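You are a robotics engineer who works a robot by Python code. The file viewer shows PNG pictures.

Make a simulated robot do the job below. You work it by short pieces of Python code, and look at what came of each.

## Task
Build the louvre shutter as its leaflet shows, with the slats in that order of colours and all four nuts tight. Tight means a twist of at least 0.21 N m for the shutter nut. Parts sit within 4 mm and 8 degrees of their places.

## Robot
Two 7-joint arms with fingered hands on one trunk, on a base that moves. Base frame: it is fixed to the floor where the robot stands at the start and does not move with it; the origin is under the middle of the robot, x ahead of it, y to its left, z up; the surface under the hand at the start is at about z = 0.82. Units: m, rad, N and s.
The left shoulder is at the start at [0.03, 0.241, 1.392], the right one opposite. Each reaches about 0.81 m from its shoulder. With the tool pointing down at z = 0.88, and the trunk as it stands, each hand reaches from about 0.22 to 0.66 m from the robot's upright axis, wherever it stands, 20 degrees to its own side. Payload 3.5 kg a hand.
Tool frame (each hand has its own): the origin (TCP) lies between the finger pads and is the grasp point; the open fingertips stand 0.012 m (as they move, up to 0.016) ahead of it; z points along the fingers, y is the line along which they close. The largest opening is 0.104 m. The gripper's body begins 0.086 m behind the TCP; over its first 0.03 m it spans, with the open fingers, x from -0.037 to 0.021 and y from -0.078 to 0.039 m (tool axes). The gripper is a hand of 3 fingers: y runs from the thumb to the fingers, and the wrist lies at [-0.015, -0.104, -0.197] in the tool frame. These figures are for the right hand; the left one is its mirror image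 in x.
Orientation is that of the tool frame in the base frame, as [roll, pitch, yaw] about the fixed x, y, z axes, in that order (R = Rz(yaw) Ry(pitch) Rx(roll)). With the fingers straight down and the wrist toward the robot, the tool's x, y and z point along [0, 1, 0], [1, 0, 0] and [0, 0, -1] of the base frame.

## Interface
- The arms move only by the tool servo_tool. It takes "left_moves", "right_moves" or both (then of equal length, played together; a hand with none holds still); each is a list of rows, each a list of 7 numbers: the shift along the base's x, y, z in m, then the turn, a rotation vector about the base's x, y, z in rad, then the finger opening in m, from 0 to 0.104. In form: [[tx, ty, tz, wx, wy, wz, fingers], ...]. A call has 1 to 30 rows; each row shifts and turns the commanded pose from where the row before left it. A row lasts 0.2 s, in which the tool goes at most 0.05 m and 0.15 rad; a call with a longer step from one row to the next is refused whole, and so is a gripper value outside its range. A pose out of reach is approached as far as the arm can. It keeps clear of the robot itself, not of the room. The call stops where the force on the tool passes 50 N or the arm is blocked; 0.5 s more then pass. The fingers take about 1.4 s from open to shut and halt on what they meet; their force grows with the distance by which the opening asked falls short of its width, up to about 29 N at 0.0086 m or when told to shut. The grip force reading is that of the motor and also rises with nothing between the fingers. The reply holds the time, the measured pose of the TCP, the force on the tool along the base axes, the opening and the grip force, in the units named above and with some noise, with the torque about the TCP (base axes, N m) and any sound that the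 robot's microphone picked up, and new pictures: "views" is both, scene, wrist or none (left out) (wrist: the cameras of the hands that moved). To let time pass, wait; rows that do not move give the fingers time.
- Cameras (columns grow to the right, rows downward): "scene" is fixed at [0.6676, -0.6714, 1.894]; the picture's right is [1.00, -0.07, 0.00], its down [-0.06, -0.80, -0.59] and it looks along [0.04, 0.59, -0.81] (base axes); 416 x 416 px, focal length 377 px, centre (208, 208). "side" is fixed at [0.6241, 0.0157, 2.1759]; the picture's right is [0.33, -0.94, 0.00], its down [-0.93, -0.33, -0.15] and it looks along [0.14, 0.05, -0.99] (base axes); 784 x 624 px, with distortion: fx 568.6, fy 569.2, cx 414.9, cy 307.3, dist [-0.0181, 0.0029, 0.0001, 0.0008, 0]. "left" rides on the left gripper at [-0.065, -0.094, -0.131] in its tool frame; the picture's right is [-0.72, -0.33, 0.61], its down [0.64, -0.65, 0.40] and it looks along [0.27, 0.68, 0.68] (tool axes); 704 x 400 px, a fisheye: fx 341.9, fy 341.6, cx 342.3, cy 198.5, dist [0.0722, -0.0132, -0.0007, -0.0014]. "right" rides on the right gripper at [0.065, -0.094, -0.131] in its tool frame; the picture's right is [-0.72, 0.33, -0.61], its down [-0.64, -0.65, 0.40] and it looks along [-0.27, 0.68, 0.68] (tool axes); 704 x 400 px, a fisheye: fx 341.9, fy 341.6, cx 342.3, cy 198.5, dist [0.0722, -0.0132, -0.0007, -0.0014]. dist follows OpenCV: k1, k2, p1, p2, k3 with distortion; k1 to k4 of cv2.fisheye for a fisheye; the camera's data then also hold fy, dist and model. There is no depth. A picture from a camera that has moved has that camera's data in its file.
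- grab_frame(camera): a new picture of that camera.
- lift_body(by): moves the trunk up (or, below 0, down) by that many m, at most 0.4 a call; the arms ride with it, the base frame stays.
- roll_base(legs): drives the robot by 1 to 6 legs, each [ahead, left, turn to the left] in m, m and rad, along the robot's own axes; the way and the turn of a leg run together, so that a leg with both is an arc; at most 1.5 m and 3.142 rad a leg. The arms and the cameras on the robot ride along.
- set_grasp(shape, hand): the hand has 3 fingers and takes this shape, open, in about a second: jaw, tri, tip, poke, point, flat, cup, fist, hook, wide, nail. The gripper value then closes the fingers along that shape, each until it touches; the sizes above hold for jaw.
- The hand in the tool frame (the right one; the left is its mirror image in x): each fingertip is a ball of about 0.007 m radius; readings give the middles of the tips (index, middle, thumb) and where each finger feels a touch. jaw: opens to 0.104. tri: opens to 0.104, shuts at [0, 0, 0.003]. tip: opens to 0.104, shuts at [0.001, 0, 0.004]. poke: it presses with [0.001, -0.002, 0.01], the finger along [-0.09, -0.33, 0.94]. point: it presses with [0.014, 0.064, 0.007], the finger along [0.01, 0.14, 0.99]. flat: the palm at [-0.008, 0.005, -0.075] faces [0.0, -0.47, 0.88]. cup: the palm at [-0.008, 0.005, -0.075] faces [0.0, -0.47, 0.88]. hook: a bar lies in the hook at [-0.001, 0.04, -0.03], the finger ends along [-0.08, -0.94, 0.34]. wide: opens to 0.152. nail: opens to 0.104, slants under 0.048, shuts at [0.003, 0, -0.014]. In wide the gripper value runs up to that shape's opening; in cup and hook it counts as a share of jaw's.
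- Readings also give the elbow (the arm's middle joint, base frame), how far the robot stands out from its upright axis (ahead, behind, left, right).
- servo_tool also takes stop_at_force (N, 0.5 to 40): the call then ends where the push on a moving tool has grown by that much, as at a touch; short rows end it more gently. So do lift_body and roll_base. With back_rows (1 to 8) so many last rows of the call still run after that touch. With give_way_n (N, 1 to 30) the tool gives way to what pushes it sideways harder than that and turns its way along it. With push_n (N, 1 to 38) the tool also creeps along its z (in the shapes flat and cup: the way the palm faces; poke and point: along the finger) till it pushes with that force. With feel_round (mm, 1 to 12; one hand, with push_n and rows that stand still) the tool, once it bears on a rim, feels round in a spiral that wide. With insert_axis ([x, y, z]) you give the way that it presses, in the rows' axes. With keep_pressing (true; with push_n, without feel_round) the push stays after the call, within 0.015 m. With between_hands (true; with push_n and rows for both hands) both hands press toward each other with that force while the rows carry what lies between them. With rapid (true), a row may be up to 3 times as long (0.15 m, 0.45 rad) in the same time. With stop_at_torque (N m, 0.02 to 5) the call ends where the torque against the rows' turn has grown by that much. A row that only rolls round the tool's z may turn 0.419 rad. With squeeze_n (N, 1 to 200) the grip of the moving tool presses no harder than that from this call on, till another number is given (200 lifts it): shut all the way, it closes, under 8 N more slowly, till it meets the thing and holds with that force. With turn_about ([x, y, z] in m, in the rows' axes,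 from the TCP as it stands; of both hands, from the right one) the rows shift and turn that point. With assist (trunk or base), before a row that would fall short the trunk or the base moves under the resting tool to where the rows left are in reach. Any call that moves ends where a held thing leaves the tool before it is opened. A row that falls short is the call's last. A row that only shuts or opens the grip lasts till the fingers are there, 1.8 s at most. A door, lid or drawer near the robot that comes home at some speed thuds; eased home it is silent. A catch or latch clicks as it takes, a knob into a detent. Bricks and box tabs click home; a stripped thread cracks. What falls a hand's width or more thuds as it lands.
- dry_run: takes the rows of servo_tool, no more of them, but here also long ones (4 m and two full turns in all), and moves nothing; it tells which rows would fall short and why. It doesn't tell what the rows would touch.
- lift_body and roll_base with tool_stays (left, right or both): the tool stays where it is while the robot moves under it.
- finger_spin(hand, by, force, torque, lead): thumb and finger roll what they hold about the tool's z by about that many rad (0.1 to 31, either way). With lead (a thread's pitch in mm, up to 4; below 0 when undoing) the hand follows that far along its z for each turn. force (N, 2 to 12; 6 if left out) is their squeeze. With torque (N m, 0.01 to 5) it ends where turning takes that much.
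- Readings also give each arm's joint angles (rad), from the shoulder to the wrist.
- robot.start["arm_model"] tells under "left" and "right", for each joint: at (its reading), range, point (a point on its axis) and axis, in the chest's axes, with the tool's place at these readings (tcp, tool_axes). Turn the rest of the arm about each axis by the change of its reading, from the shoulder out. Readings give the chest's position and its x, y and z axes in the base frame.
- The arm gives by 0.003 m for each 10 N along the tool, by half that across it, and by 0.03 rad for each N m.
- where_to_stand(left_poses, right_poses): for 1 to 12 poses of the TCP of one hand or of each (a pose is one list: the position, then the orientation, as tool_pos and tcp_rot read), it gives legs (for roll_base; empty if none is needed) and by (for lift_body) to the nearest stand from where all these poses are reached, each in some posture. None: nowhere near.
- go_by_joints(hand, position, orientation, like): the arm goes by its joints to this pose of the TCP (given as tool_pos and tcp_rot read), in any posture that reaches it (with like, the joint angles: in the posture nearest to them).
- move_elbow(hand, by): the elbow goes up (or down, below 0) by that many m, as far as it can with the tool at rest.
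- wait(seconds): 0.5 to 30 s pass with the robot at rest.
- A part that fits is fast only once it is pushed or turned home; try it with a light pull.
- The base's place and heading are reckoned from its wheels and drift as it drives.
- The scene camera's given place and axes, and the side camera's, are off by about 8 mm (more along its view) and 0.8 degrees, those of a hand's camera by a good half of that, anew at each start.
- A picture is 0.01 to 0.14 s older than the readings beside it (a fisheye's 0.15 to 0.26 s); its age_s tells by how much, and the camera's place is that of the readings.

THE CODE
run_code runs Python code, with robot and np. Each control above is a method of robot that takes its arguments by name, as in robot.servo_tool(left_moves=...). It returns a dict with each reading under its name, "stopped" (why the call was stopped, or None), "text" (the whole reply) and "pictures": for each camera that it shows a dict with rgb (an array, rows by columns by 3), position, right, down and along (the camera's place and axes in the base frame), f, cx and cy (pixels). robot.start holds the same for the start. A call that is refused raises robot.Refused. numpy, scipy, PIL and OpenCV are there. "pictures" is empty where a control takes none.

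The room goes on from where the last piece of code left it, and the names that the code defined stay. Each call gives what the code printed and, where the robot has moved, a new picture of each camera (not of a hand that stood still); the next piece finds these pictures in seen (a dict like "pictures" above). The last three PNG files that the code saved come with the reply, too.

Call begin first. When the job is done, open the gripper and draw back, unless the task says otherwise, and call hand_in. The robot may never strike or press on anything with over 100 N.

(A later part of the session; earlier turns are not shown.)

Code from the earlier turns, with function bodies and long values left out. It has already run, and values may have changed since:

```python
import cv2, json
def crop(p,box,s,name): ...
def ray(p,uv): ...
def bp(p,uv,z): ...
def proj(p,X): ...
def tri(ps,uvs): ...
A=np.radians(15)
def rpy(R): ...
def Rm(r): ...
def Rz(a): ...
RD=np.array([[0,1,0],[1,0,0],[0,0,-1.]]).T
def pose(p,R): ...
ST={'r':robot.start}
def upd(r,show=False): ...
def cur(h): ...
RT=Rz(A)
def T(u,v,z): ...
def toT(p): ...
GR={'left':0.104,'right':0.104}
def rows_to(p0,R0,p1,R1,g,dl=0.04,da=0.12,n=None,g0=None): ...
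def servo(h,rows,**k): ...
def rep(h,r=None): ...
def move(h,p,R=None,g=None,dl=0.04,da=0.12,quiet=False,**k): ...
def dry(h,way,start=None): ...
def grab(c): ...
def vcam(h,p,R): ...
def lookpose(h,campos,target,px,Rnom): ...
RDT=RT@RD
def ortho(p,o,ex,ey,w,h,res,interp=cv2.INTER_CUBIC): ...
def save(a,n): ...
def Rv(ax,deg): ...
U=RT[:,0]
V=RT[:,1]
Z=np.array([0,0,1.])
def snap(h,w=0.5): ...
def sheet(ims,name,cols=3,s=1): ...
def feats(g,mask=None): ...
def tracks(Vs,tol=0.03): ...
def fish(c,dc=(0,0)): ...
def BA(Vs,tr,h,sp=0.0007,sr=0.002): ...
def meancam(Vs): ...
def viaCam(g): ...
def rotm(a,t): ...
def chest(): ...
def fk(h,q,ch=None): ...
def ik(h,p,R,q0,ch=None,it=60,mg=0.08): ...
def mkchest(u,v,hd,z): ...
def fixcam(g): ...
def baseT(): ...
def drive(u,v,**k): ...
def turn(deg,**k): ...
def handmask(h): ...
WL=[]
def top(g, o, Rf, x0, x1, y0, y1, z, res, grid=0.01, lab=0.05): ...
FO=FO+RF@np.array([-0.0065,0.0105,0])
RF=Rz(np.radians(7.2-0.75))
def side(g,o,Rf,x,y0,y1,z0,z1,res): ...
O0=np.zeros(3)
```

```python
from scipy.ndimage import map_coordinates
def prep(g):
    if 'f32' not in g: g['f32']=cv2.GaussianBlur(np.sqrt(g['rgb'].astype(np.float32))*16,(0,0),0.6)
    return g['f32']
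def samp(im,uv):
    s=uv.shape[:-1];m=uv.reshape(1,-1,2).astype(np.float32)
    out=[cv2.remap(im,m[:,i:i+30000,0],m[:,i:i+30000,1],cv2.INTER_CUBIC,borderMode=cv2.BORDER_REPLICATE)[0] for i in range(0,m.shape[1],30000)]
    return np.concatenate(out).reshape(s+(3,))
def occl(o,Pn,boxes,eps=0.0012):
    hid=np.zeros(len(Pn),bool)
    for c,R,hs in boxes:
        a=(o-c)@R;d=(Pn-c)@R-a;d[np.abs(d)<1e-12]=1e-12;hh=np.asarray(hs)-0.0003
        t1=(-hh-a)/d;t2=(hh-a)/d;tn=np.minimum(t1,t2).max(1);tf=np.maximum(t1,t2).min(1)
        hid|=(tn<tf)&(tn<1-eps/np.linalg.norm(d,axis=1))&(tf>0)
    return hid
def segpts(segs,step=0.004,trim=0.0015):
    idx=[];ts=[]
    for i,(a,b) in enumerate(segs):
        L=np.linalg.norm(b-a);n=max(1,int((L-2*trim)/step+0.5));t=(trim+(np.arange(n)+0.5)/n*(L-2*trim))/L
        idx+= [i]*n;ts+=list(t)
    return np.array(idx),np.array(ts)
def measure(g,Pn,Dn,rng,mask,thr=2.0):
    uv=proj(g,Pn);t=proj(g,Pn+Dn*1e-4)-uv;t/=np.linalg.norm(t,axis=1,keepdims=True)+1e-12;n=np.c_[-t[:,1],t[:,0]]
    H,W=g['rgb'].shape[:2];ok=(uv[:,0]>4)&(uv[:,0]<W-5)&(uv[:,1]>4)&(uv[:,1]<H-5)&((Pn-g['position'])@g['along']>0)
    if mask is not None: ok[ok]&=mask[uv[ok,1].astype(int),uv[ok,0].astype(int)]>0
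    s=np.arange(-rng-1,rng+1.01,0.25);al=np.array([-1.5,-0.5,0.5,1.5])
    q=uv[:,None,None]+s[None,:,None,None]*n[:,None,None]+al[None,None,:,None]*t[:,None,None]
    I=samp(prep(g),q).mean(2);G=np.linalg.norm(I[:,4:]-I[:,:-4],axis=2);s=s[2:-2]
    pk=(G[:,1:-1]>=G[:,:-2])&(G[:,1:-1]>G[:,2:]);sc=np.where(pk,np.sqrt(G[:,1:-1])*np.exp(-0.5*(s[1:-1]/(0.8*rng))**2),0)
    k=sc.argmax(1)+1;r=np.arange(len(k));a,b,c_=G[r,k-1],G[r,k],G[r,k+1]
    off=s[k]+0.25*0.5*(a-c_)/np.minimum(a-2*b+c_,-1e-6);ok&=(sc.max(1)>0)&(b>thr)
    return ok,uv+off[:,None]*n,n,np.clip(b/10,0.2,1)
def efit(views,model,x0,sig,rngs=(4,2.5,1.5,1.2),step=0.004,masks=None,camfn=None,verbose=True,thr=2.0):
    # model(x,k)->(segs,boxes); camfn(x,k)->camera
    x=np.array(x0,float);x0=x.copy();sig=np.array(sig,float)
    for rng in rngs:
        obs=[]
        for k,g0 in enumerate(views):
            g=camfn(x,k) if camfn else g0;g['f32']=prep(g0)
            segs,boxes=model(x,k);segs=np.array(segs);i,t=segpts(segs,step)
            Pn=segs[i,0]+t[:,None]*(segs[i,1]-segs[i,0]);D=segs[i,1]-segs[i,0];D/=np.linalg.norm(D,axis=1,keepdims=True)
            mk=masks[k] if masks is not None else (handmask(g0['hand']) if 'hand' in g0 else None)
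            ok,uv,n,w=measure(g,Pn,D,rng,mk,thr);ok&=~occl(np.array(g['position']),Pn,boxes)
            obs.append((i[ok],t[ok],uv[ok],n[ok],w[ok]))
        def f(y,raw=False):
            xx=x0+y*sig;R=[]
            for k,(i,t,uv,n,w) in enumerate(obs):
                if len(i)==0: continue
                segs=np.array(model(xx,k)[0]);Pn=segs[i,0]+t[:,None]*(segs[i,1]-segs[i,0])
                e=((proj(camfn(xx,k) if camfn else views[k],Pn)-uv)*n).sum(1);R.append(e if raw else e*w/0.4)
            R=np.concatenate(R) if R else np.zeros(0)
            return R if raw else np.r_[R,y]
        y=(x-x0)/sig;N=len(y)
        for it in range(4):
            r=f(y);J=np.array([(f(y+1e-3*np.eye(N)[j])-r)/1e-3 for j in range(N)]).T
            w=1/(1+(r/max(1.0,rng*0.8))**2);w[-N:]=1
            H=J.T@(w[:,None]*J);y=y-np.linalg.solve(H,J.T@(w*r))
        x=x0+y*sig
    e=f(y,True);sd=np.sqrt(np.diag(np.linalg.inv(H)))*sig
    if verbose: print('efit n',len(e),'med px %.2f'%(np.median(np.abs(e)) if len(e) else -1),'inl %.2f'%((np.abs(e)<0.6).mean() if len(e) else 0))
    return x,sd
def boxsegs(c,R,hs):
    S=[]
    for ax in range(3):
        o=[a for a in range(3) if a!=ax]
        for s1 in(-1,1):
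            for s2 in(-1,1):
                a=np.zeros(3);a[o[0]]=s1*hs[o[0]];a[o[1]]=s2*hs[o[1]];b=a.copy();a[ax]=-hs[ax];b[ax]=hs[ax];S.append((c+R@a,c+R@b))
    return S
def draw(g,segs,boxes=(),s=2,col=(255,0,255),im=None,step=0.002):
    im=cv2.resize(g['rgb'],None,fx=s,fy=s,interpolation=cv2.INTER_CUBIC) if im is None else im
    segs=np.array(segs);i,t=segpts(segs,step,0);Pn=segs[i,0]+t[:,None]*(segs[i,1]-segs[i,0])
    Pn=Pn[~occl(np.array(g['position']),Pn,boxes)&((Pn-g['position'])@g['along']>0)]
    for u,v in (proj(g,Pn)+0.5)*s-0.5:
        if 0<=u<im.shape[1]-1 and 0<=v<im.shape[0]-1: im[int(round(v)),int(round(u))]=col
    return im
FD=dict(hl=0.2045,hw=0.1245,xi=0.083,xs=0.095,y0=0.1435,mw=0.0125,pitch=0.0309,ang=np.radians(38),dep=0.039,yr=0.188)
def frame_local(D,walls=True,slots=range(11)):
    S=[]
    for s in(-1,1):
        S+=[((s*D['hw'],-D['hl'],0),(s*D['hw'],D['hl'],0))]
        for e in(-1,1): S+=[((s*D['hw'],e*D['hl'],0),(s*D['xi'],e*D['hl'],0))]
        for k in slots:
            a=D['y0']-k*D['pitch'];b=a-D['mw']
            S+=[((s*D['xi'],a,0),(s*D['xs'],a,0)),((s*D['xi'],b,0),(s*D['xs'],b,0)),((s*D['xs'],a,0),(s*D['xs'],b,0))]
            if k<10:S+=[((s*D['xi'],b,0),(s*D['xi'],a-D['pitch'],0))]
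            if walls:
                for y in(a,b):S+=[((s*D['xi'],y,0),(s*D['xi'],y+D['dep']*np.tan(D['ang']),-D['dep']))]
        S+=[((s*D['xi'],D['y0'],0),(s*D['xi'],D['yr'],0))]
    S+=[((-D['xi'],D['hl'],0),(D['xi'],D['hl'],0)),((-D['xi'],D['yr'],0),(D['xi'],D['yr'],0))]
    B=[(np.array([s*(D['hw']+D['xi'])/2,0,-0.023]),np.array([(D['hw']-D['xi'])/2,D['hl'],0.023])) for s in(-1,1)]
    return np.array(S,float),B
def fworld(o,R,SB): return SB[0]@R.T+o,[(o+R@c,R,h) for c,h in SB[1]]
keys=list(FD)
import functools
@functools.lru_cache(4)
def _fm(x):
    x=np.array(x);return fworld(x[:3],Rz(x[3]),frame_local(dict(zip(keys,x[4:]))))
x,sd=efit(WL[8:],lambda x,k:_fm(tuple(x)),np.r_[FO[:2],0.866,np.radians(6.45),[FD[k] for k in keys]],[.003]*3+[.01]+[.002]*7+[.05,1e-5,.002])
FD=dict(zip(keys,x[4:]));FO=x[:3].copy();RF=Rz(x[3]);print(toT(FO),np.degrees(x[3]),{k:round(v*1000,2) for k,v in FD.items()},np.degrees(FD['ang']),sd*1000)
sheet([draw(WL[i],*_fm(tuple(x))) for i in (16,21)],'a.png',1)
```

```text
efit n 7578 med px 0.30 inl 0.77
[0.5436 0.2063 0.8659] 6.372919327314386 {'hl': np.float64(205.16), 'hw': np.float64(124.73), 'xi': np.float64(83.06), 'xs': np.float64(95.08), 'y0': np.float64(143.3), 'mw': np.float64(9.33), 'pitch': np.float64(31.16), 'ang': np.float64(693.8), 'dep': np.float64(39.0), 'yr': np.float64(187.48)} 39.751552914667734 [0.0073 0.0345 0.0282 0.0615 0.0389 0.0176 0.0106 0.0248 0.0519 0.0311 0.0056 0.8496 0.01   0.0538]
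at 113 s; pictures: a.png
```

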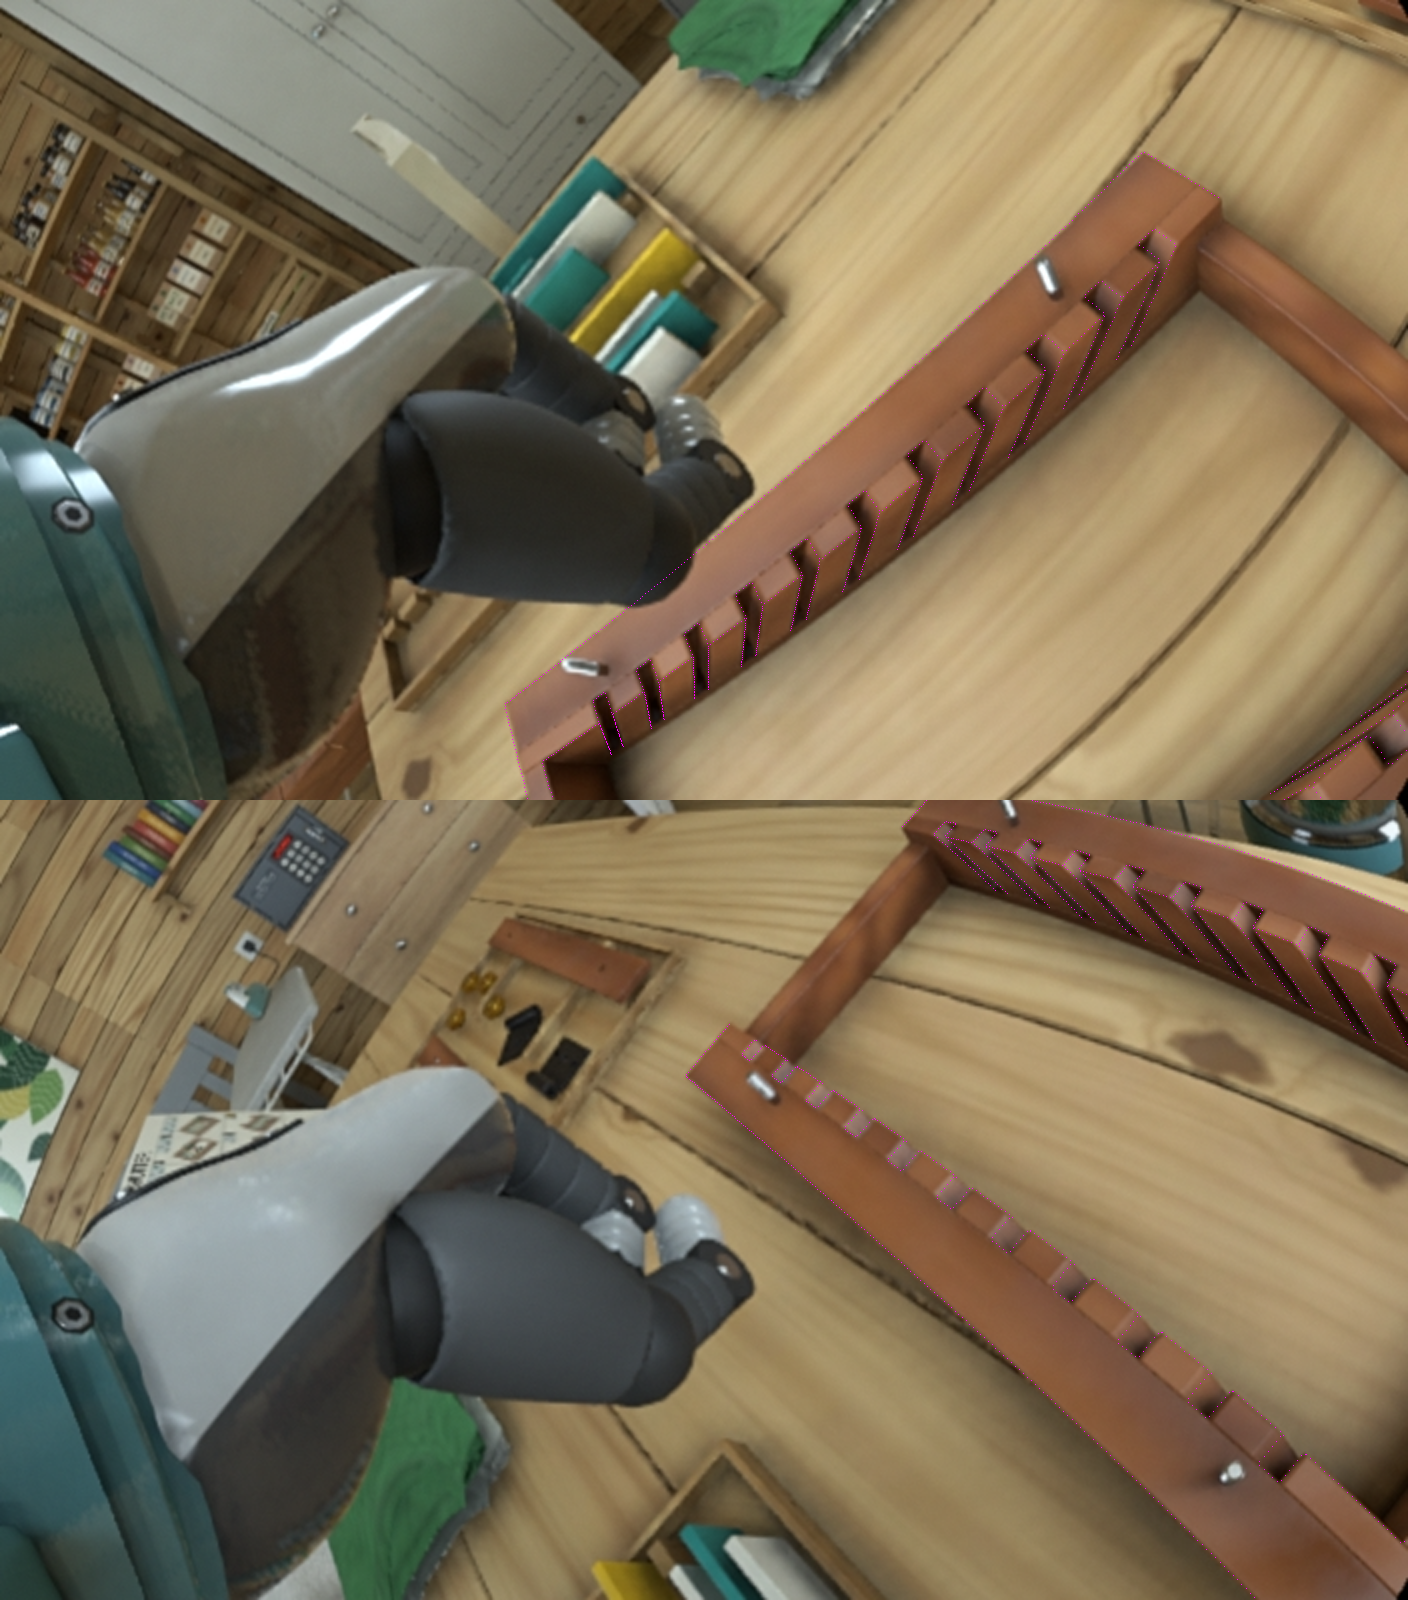

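```python
SL0={'A1':(1.021,0.424,-2),'A2':(1.020,0.226,-2),'B':(0.990,0.320,-2),'C':(0.969,0.2445,-2),'D':(0.948,0.289,-2.5),'E':(0.916,0.357,-2),'F':(0.888,0.342,-1.5),'G':(0.864,0.2355,-2.3),'H':(0.829,0.269,-1),'I':(0.815,0.2605,-2.3),'J':(0.801,0.281,-1.5)}
names=list(SL0)
def slatbox(u,v,a,zt,L,t,H): return (T(u,v,zt-H/2),Rz(A+a)@RD,np.array([L/2,t/2,H/2]))
@functools.lru_cache(4)
def _sm(x):
    zt,L,t,H=x[:4];B=[slatbox(*x[4+3*i:7+3*i],zt,L,t,H) for i in range(11)]
    return np.array(sum([boxsegs(*b) for b in B],[])),B
x0=np.r_[0.868,0.1865,0.0065,0.044,np.array([[u,v,np.radians(a)] for u,v,a in SL0.values()]).ravel()]
x,sd=efit(WL[:8],lambda x,k:_sm(tuple(x)),x0,[.002,.002,.001,.003]+[.002,.002,.02]*11,rngs=(2.5,2,1.5,1.2))
print(x[:4]*1000,sd[:4]*1000);SL={n:x[4+3*i:7+3*i].copy() for i,n in enumerate(names)};SZT,SLEN,STH,SH=x[:4]
for n in names: print(n,SL[n][:2]*1000,np.degrees(SL[n][2]).round(2))
sheet([draw(WL[i],*_sm(tuple(x))) for i in (1,3)],'b.png',1)
```

```text
efit n 9980 med px 0.21 inl 0.91
[867.3295 186.2488   7.0514  39.9131] [0.026  0.0436 0.0107 0.0364]
A1 [1020.5735  424.1564] -1.74
A2 [1019.8856  225.4676] -2.22
B [989.9637 319.6638] -2.32
C [969.4843 244.6586] -2.46
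D [948.4991 288.2039] -2.86
E [916.4118 357.0649] -2.15
F [888.6813 341.2913] -1.5
G [864.7871 234.7399] -2.34
H [829.2154 268.4522] -0.84
I [815.3317 260.215 ] -2.31
J [801.1107 280.0366] -1.34
at 113 s; pictures: b.png
```

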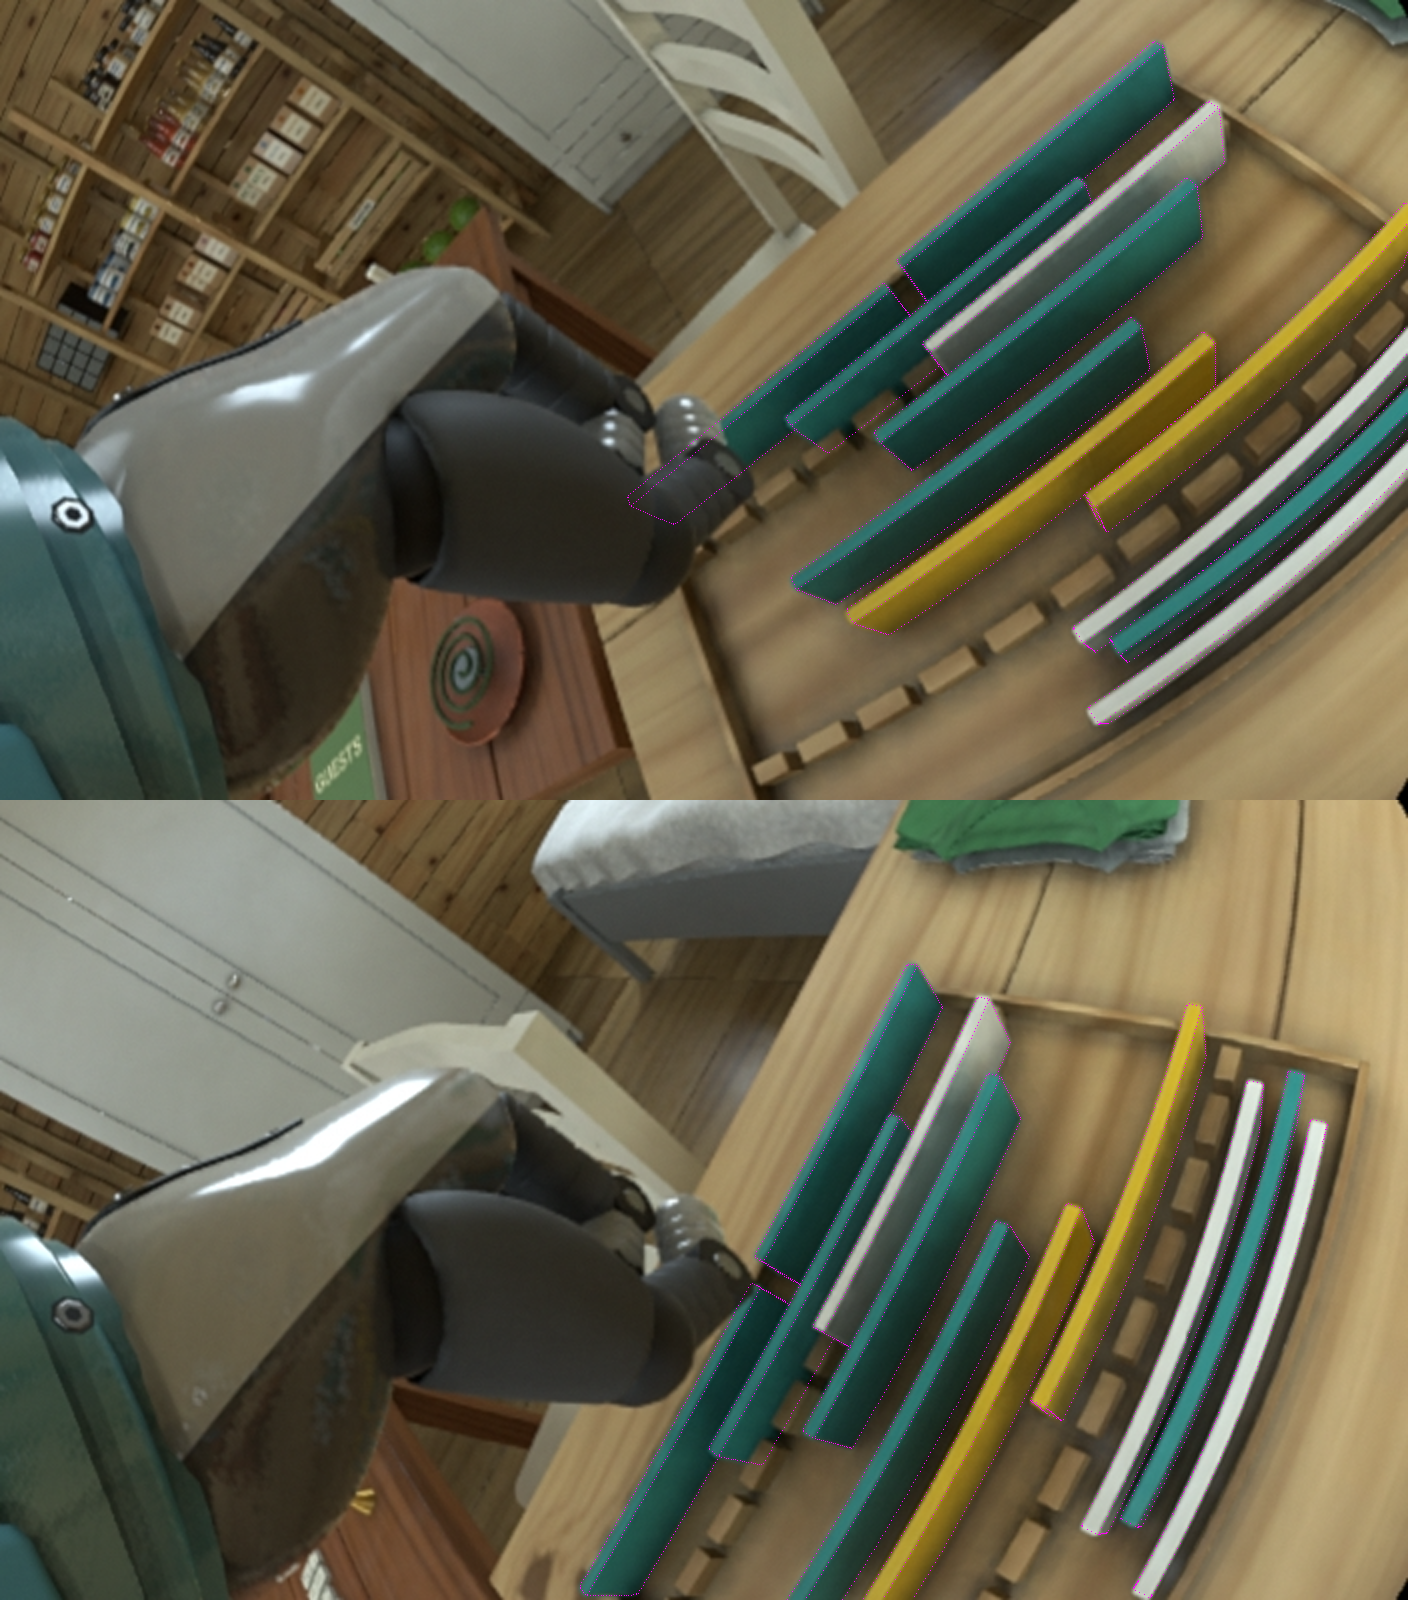

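```python
def slotavg(g,s,ks,res=0.0001):
    acc=[]
    for k in ks:
        y=FD['y0']-k*FD['pitch'];oo=FO+RF@np.array([s*FD['xi'],y+0.042,0.008])
        acc.append(ortho(g,oo,-RF[:,1],-Z,0.062,0.056,res).astype(float))
    im=np.clip(np.mean(acc,0)*1.6,0,255).astype(np.uint8)
    for d in (0,0.0093,0.0125):
        for t in np.arange(0,0.039,0.002):
            im[int((0.008+t)/res),int((0.042+d-t*np.tan(np.radians(40)))/res)]=(0,255,255)
    return im
sheet([slotavg(WL[16],1,[0,1,2]),slotavg(WL[16],1,[3,4,5,6]),slotavg(WL[16],1,[7,8,9]),slotavg(WL[21],-1,[3,4,5]),slotavg(WL[21],-1,[6,7,8]),slotavg(WL[17],1,[0,1,2])],'a.png',3,0.85)
```

```text
at 113 s; pictures: a.png
```

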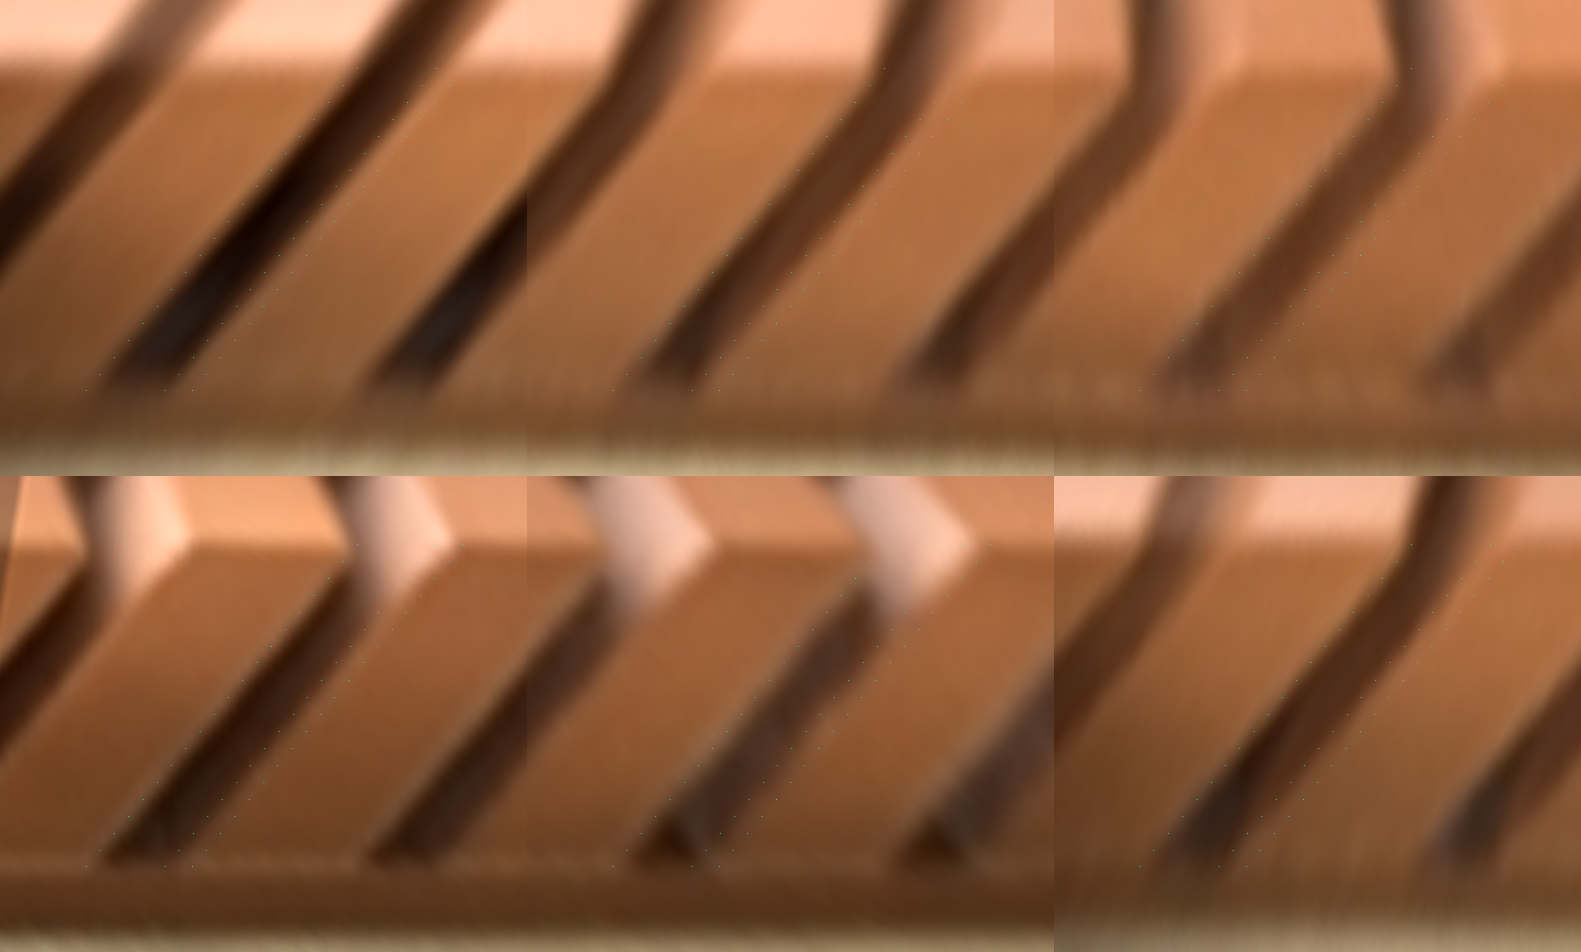

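```python
FD=dict(hl=0.2051,hw=0.1247,xi=0.083,xs=0.095,y0=0.1435,mw=0.0125,pitch=0.0310,ang=np.radians(40),wa=0.1433,wb=0.1338,yr=0.1875)
def frame_local(D,walls=True,slots=range(11)):
    S=[];tn=np.tan(D['ang'])
    for s in(-1,1):
        S+=[((s*D['hw'],-D['hl'],0),(s*D['hw'],D['hl'],0))]
        for e in(-1,1): S+=[((s*D['hw'],e*D['hl'],0),(s*D['xi'],e*D['hl'],0))]
        for k in slots:
            a=D['y0']-k*D['pitch'];b=a-D['mw']
            S+=[((s*D['xi'],a,0),(s*D['xs'],a,0)),((s*D['xi'],b,0),(s*D['xs'],b,0)),((s*D['xs'],a,0),(s*D['xs'],b,0))]
            if k<10:S+=[((s*D['xi'],b,0),(s*D['xi'],a-D['pitch'],0))]
            if walls:
                for y in(D['wa']-k*D['pitch'],D['wb']-k*D['pitch']):S+=[((s*D['xi'],y+0.008*tn,-0.008),(s*D['xi'],y+0.034*tn,-0.034))]
        S+=[((s*D['xi'],D['y0'],0),(s*D['xi'],D['yr'],0))]
    S+=[((-D['xi'],D['hl'],0),(D['xi'],D['hl'],0)),((-D['xi'],D['yr'],0),(D['xi'],D['yr'],0))]
    B=[(np.array([s*(D['hw']+D['xi'])/2,0,-0.023]),np.array([(D['hw']-D['xi'])/2,D['hl'],0.023])) for s in(-1,1)]
    return np.array(S,float),B
keys=list(FD);_fm.cache_clear()
x,sd=efit(WL[8:],lambda x,k:_fm(tuple(x)),np.r_[FO,np.radians(6.37),[FD[k] for k in keys]],[.003]*3+[.01]+[.002]*7+[.05,.002,.002,.002],rngs=(2,1.5,1.2))
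FD=dict(zip(keys,x[4:]));FO=x[:3].copy();RF=Rz(x[3]);FA=x[3];print(toT(FO),np.degrees(x[3]),{k:float(round(v*1000,2)) for k,v in FD.items()},np.degrees(FD['ang']))
print('slot normal width',(FD['wa']-FD['wb'])*np.cos(FD['ang']))
# fingers: jaw shape at small openings
move('left',T(0.80,0.36,1.0),Rv(Z,-20)@RDT)
upd(robot.set_grasp(shape='jaw',hand='left'));GR['left']=0.104
HV=[]
for w in (0.03,0.02,0.014,0.007):
    r=servo('left',[[0,0,0,0,0,0,w]]);g=snap('left');HV.append(g);print(w,ST['r']['left_gripper_width'],ST['r']['left_fingertips'])
sheet([cv2.resize(g['rgb'][120:330,230:480],None,fx=3,fy=3,interpolation=cv2.INTER_CUBIC) for g in HV],'a.png',2)
```

```text
efit n 6232 med px 0.28 inl 0.80
[0.5436 0.2064 0.866 ] 6.367150500403231 {'hl': 205.1, 'hw': 124.7, 'xi': 83.05, 'xs': 95.08, 'y0': 144.22, 'mw': 12.44, 'pitch': 31.09, 'ang': 699.43, 'wa': 142.46, 'wb': 133.53, 'yr': 187.44} 40.074629379519756
slot normal width 0.00683406693553491
move left err 0.0021 0.005 left T [0.8003 0.3605 0.998 ] rpy [-3.138 -0.001  1.481] F [-0.3  0.5  0.2] w 0.0 ff 0.1 q [-0.737, 0.56, 0.824, 1.948, 0.698, -1.002, 0.3]
0.03 0.029 [[-0.0056, 0.0225, 0.0051], [0.0108, 0.0221, 0.0042], [0.0, -0.0231, 0.0033]]
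0.02 0.02 [[-0.0064, 0.0172, 0.0034], [0.0108, 0.0165, 0.0048], [0.0001, -0.0178, 0.0028]]
0.014 0.0133 [[-0.0059, 0.0137, 0.004], [0.0102, 0.0132, 0.0036], [-0.0002, -0.0147, 0.0036]]
0.007 0.0048 [[-0.0065, 0.0114, 0.0039], [0.0117, 0.0097, 0.0043], [0.0012, -0.0109, 0.0029]]
at 124 s; pictures: scene, left, side, a.png
```

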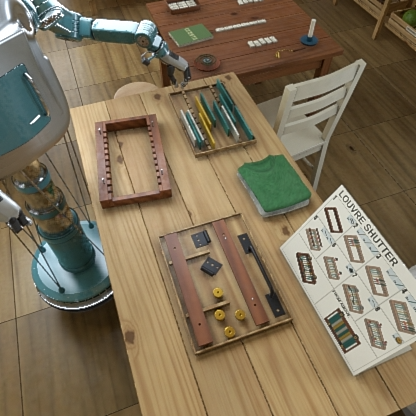

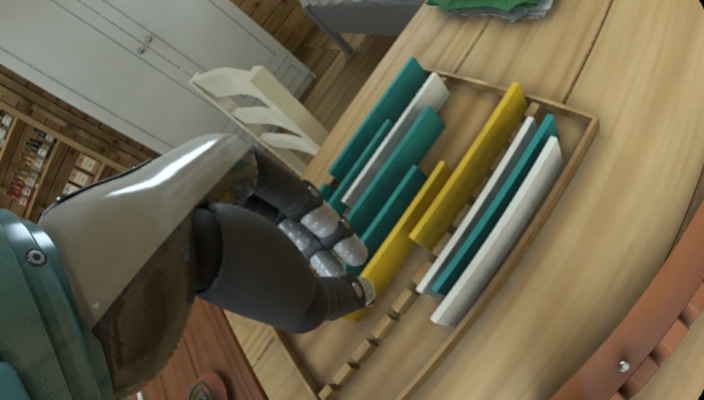

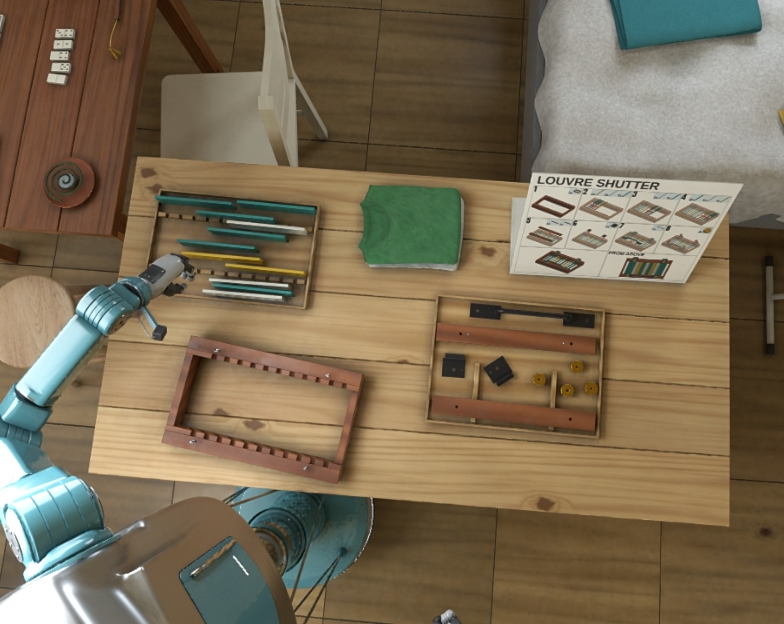

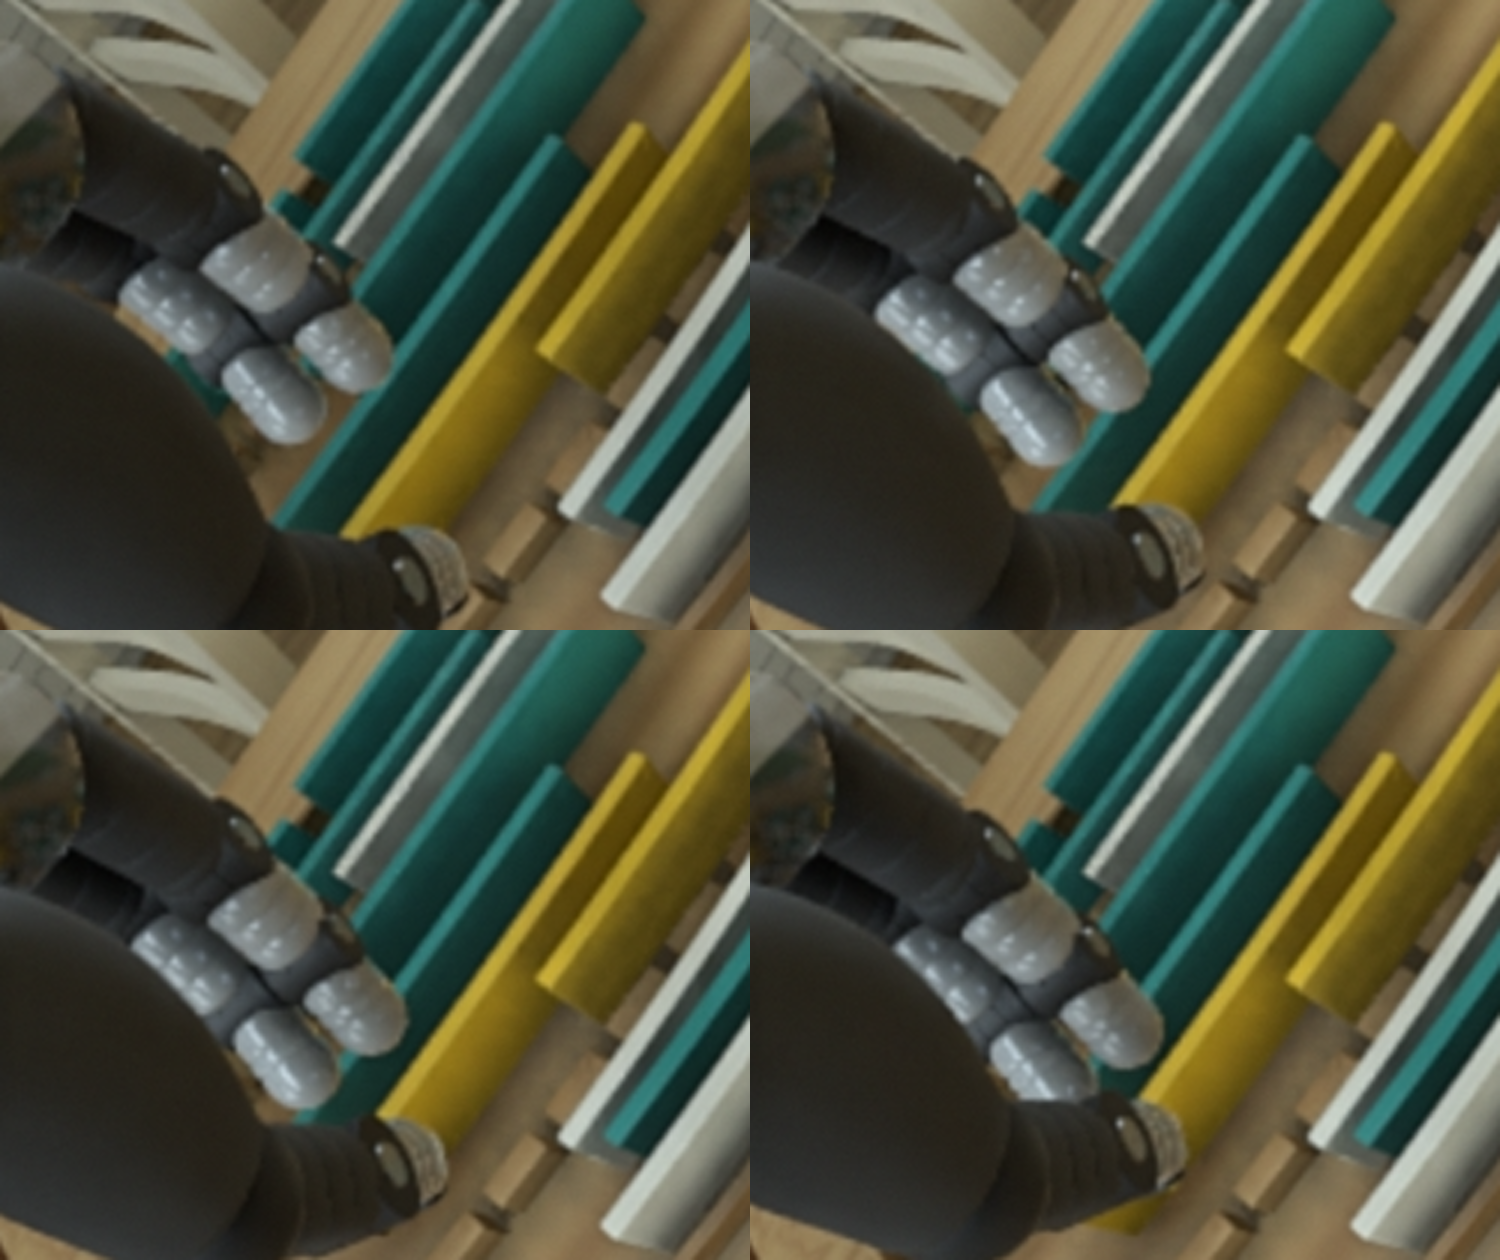

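```python
pl,Rl=T(0.60,-0.06,1.0),Rv(Z,-100)@RDT
print(dry('left',[(pl,Rl)]))
move('left',pl,Rl,g=0.014)
cp=pl-0.21*Rl[:,0]+[0,0,0.04]
p,R=lookpose('right',cp,pl+[0,0,0.02],(190,200),Rv(Z,-45)@Rv(V,-35)@RDT)
print(toT(cp),toT(p),RT.T@R);print(dry('right',[(p,R)]))
q,e,pts=ik('right',p,R,ST['r']['right_joint angles']);print(q,e,toT(pts))
```

```text
every row is in reach
left fingertips at the last pose, as now bent (base frame): [[0.59, 0.085, 0.997], [0.607, 0.087, 0.997], [0.595, 0.107, 0.998]]
move left err 0.0009 0.004 left T [ 0.5997 -0.0591  1.    ] rpy [ 3.138 -0.001  0.088] F [ 0.9 -0.5  0.2] w 0.012 ff 0.1 q [0.368, 0.588, -0.449, 1.763, 0.852, -1.168, -0.274]
[ 0.3932 -0.0235  1.04  ] [ 0.5352 -0.129   1.0321] [[ 0.2453  0.5146  0.8216]
 [ 0.9531 -0.283  -0.1073]
 [ 0.1773  0.8094 -0.5598]]
every row is in reach
right fingertips at the last pose, as now bent (base frame): [[0.498, 0.013, 1.06], [0.498, -0.002, 1.056], [0.543, 0.027, 1.061]]
[ 0.2483  0.0145 -0.7032  1.3466 -0.3591  0.1173  0.6909] 2.9150055187283454e-05 [[ 0.0514  0.0999  1.3907]
 [-0.0048  0.0635  1.3907]
 [ 0.0048  0.0461  1.3025]
 [ 0.0547 -0.0025  1.1011]
 [ 0.1362 -0.0339  1.0672]
 [ 0.3158 -0.0927  1.0554]
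 [ 0.3688 -0.1068  1.0575]]
at 127 s; pictures: scene, left, side
```

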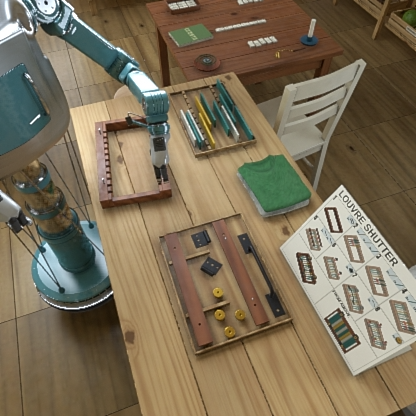

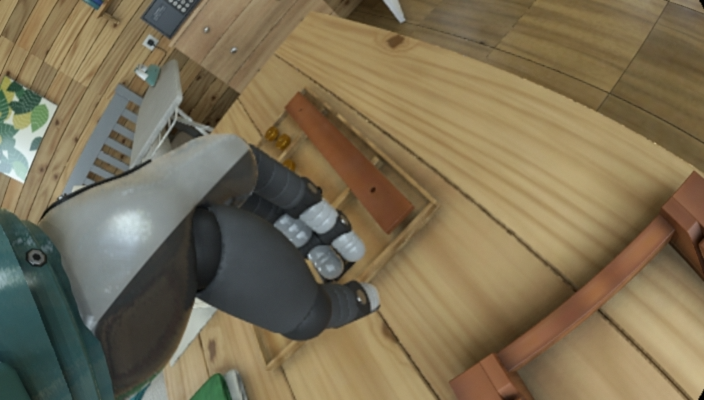

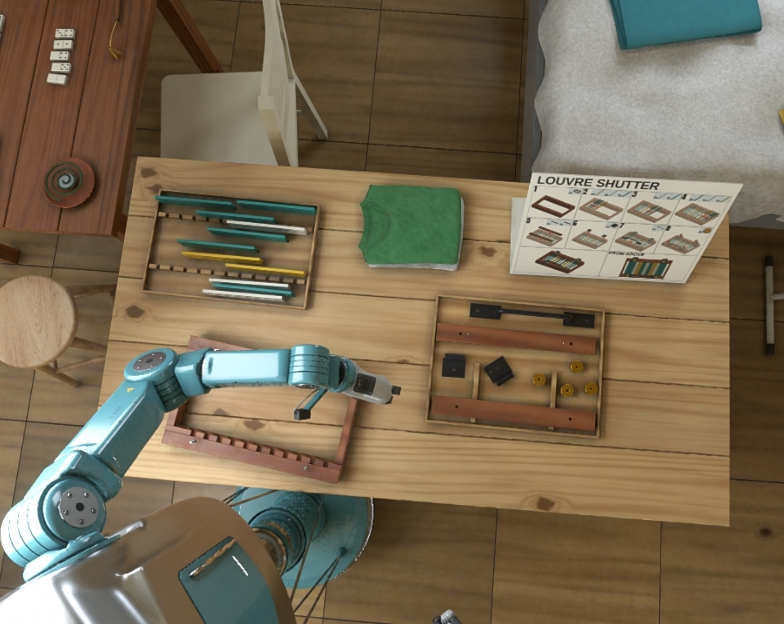

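```python
pl2=pl+0.03*Rl[:,0];move('left',pl2,Rl)
move('right',p-0.06*U-0.05*V,R);move('right',p,R,dl=0.02)
def prof(g,w=0.09,res=0.00018):
    pl,Rl=cur('left');o=pl+Rl@np.array([0,-w/2,-0.07]);im=ortho(g,o,Rl[:,1],Rl[:,2],w,0.09,res).copy()
    for k in range(10):
        c=int(round((k*0.01+ (w/2)%0.01)/res));cv2.line(im,(c,0),(c,im.shape[0]),(255,0,0) if k==4 else (0,0,255),1)
        c=int(round(k*0.01/res));cv2.line(im,(0,c),(im.shape[1],c),(255,0,0) if k==7 else (0,0,255),1)
    for t in ST['r']['left_fingertips']:
        cv2.circle(im,(int((t[1]+w/2)/res),int((t[2]+0.07)/res)),int(0.007/res),(0,255,0),1)
    return im
ims=[]
for sh,ws in (('jaw',(0.014,0.007)),('tip',(0.014,0.007)),('nail',(0.014,0.007))):
    upd(robot.set_grasp(shape=sh,hand='left'))
    for w in ws:
        servo('left',[[0,0,0,0,0,0,w]]);g=fixcam(snap('right'));ims.append(prof(g));print(sh,w,ST['r']['left_gripper_width'],ST['r']['left_fingertips'])
sheet([ims[i] for i in (0,2,4,1,3,5)],'a.png',3)
```

```text
move left err 0.0014 0.001 left T [ 0.6309 -0.0652  0.9996] rpy [3.141 0.    0.087] F [-0.9 -0.2  0. ] w 0.012 ff 0.1 q [0.431, 0.593, -0.44, 1.642, 0.92, -1.155, -0.365]
move right err 0.0017 0.005 right T [ 0.4757 -0.1805  1.0314] rpy [ 2.179 -0.176  1.583] F [0.5 0.8 0. ] w 0.0002 ff 0.1 q [0.286, 0.269, -0.764, 1.454, 0.012, 0.15, 0.534]
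move right err 0.0033 0.007 right T [ 0.5333 -0.1264  1.033 ] rpy [ 2.171 -0.183  1.584] F [-0.4  0.5 -0.9] w 0.0002 ff 0.1 q [0.255, 0.04, -0.742, 1.361, -0.058, 0.113, 0.422]
jaw 0.014 0.0126 [[-0.0064, 0.0147, 0.0047], [0.0108, 0.0137, 0.0039], [-0.0001, -0.014, 0.0029]]
jaw 0.007 0.0063 [[-0.0061, 0.0112, 0.0039], [0.0111, 0.0109, 0.0036], [-0.0002, -0.0116, 0.0028]]
tip 0.014 0.0133 [[-0.0007, 0.013, 0.0041], [0.0086, -0.0039, -0.0467], [-0.0001, -0.0154, 0.0029]]
tip 0.007 0.0074 [[-0.0011, 0.0109, 0.0043], [0.0086, -0.0039, -0.0467], [-0.0004, -0.0108, 0.0033]]
nail 0.014 0.0139 [[-0.003, 0.0145, -0.0145], [0.0086, -0.0039, -0.0467], [-0.0025, -0.015, -0.015]]
nail 0.007 0.0069 [[-0.003, 0.0109, -0.0139], [0.0086, -0.0039, -0.0467], [-0.0021, -0.0106, -0.0149]]
at 148 s; pictures: scene, right, left, side, a.png
```

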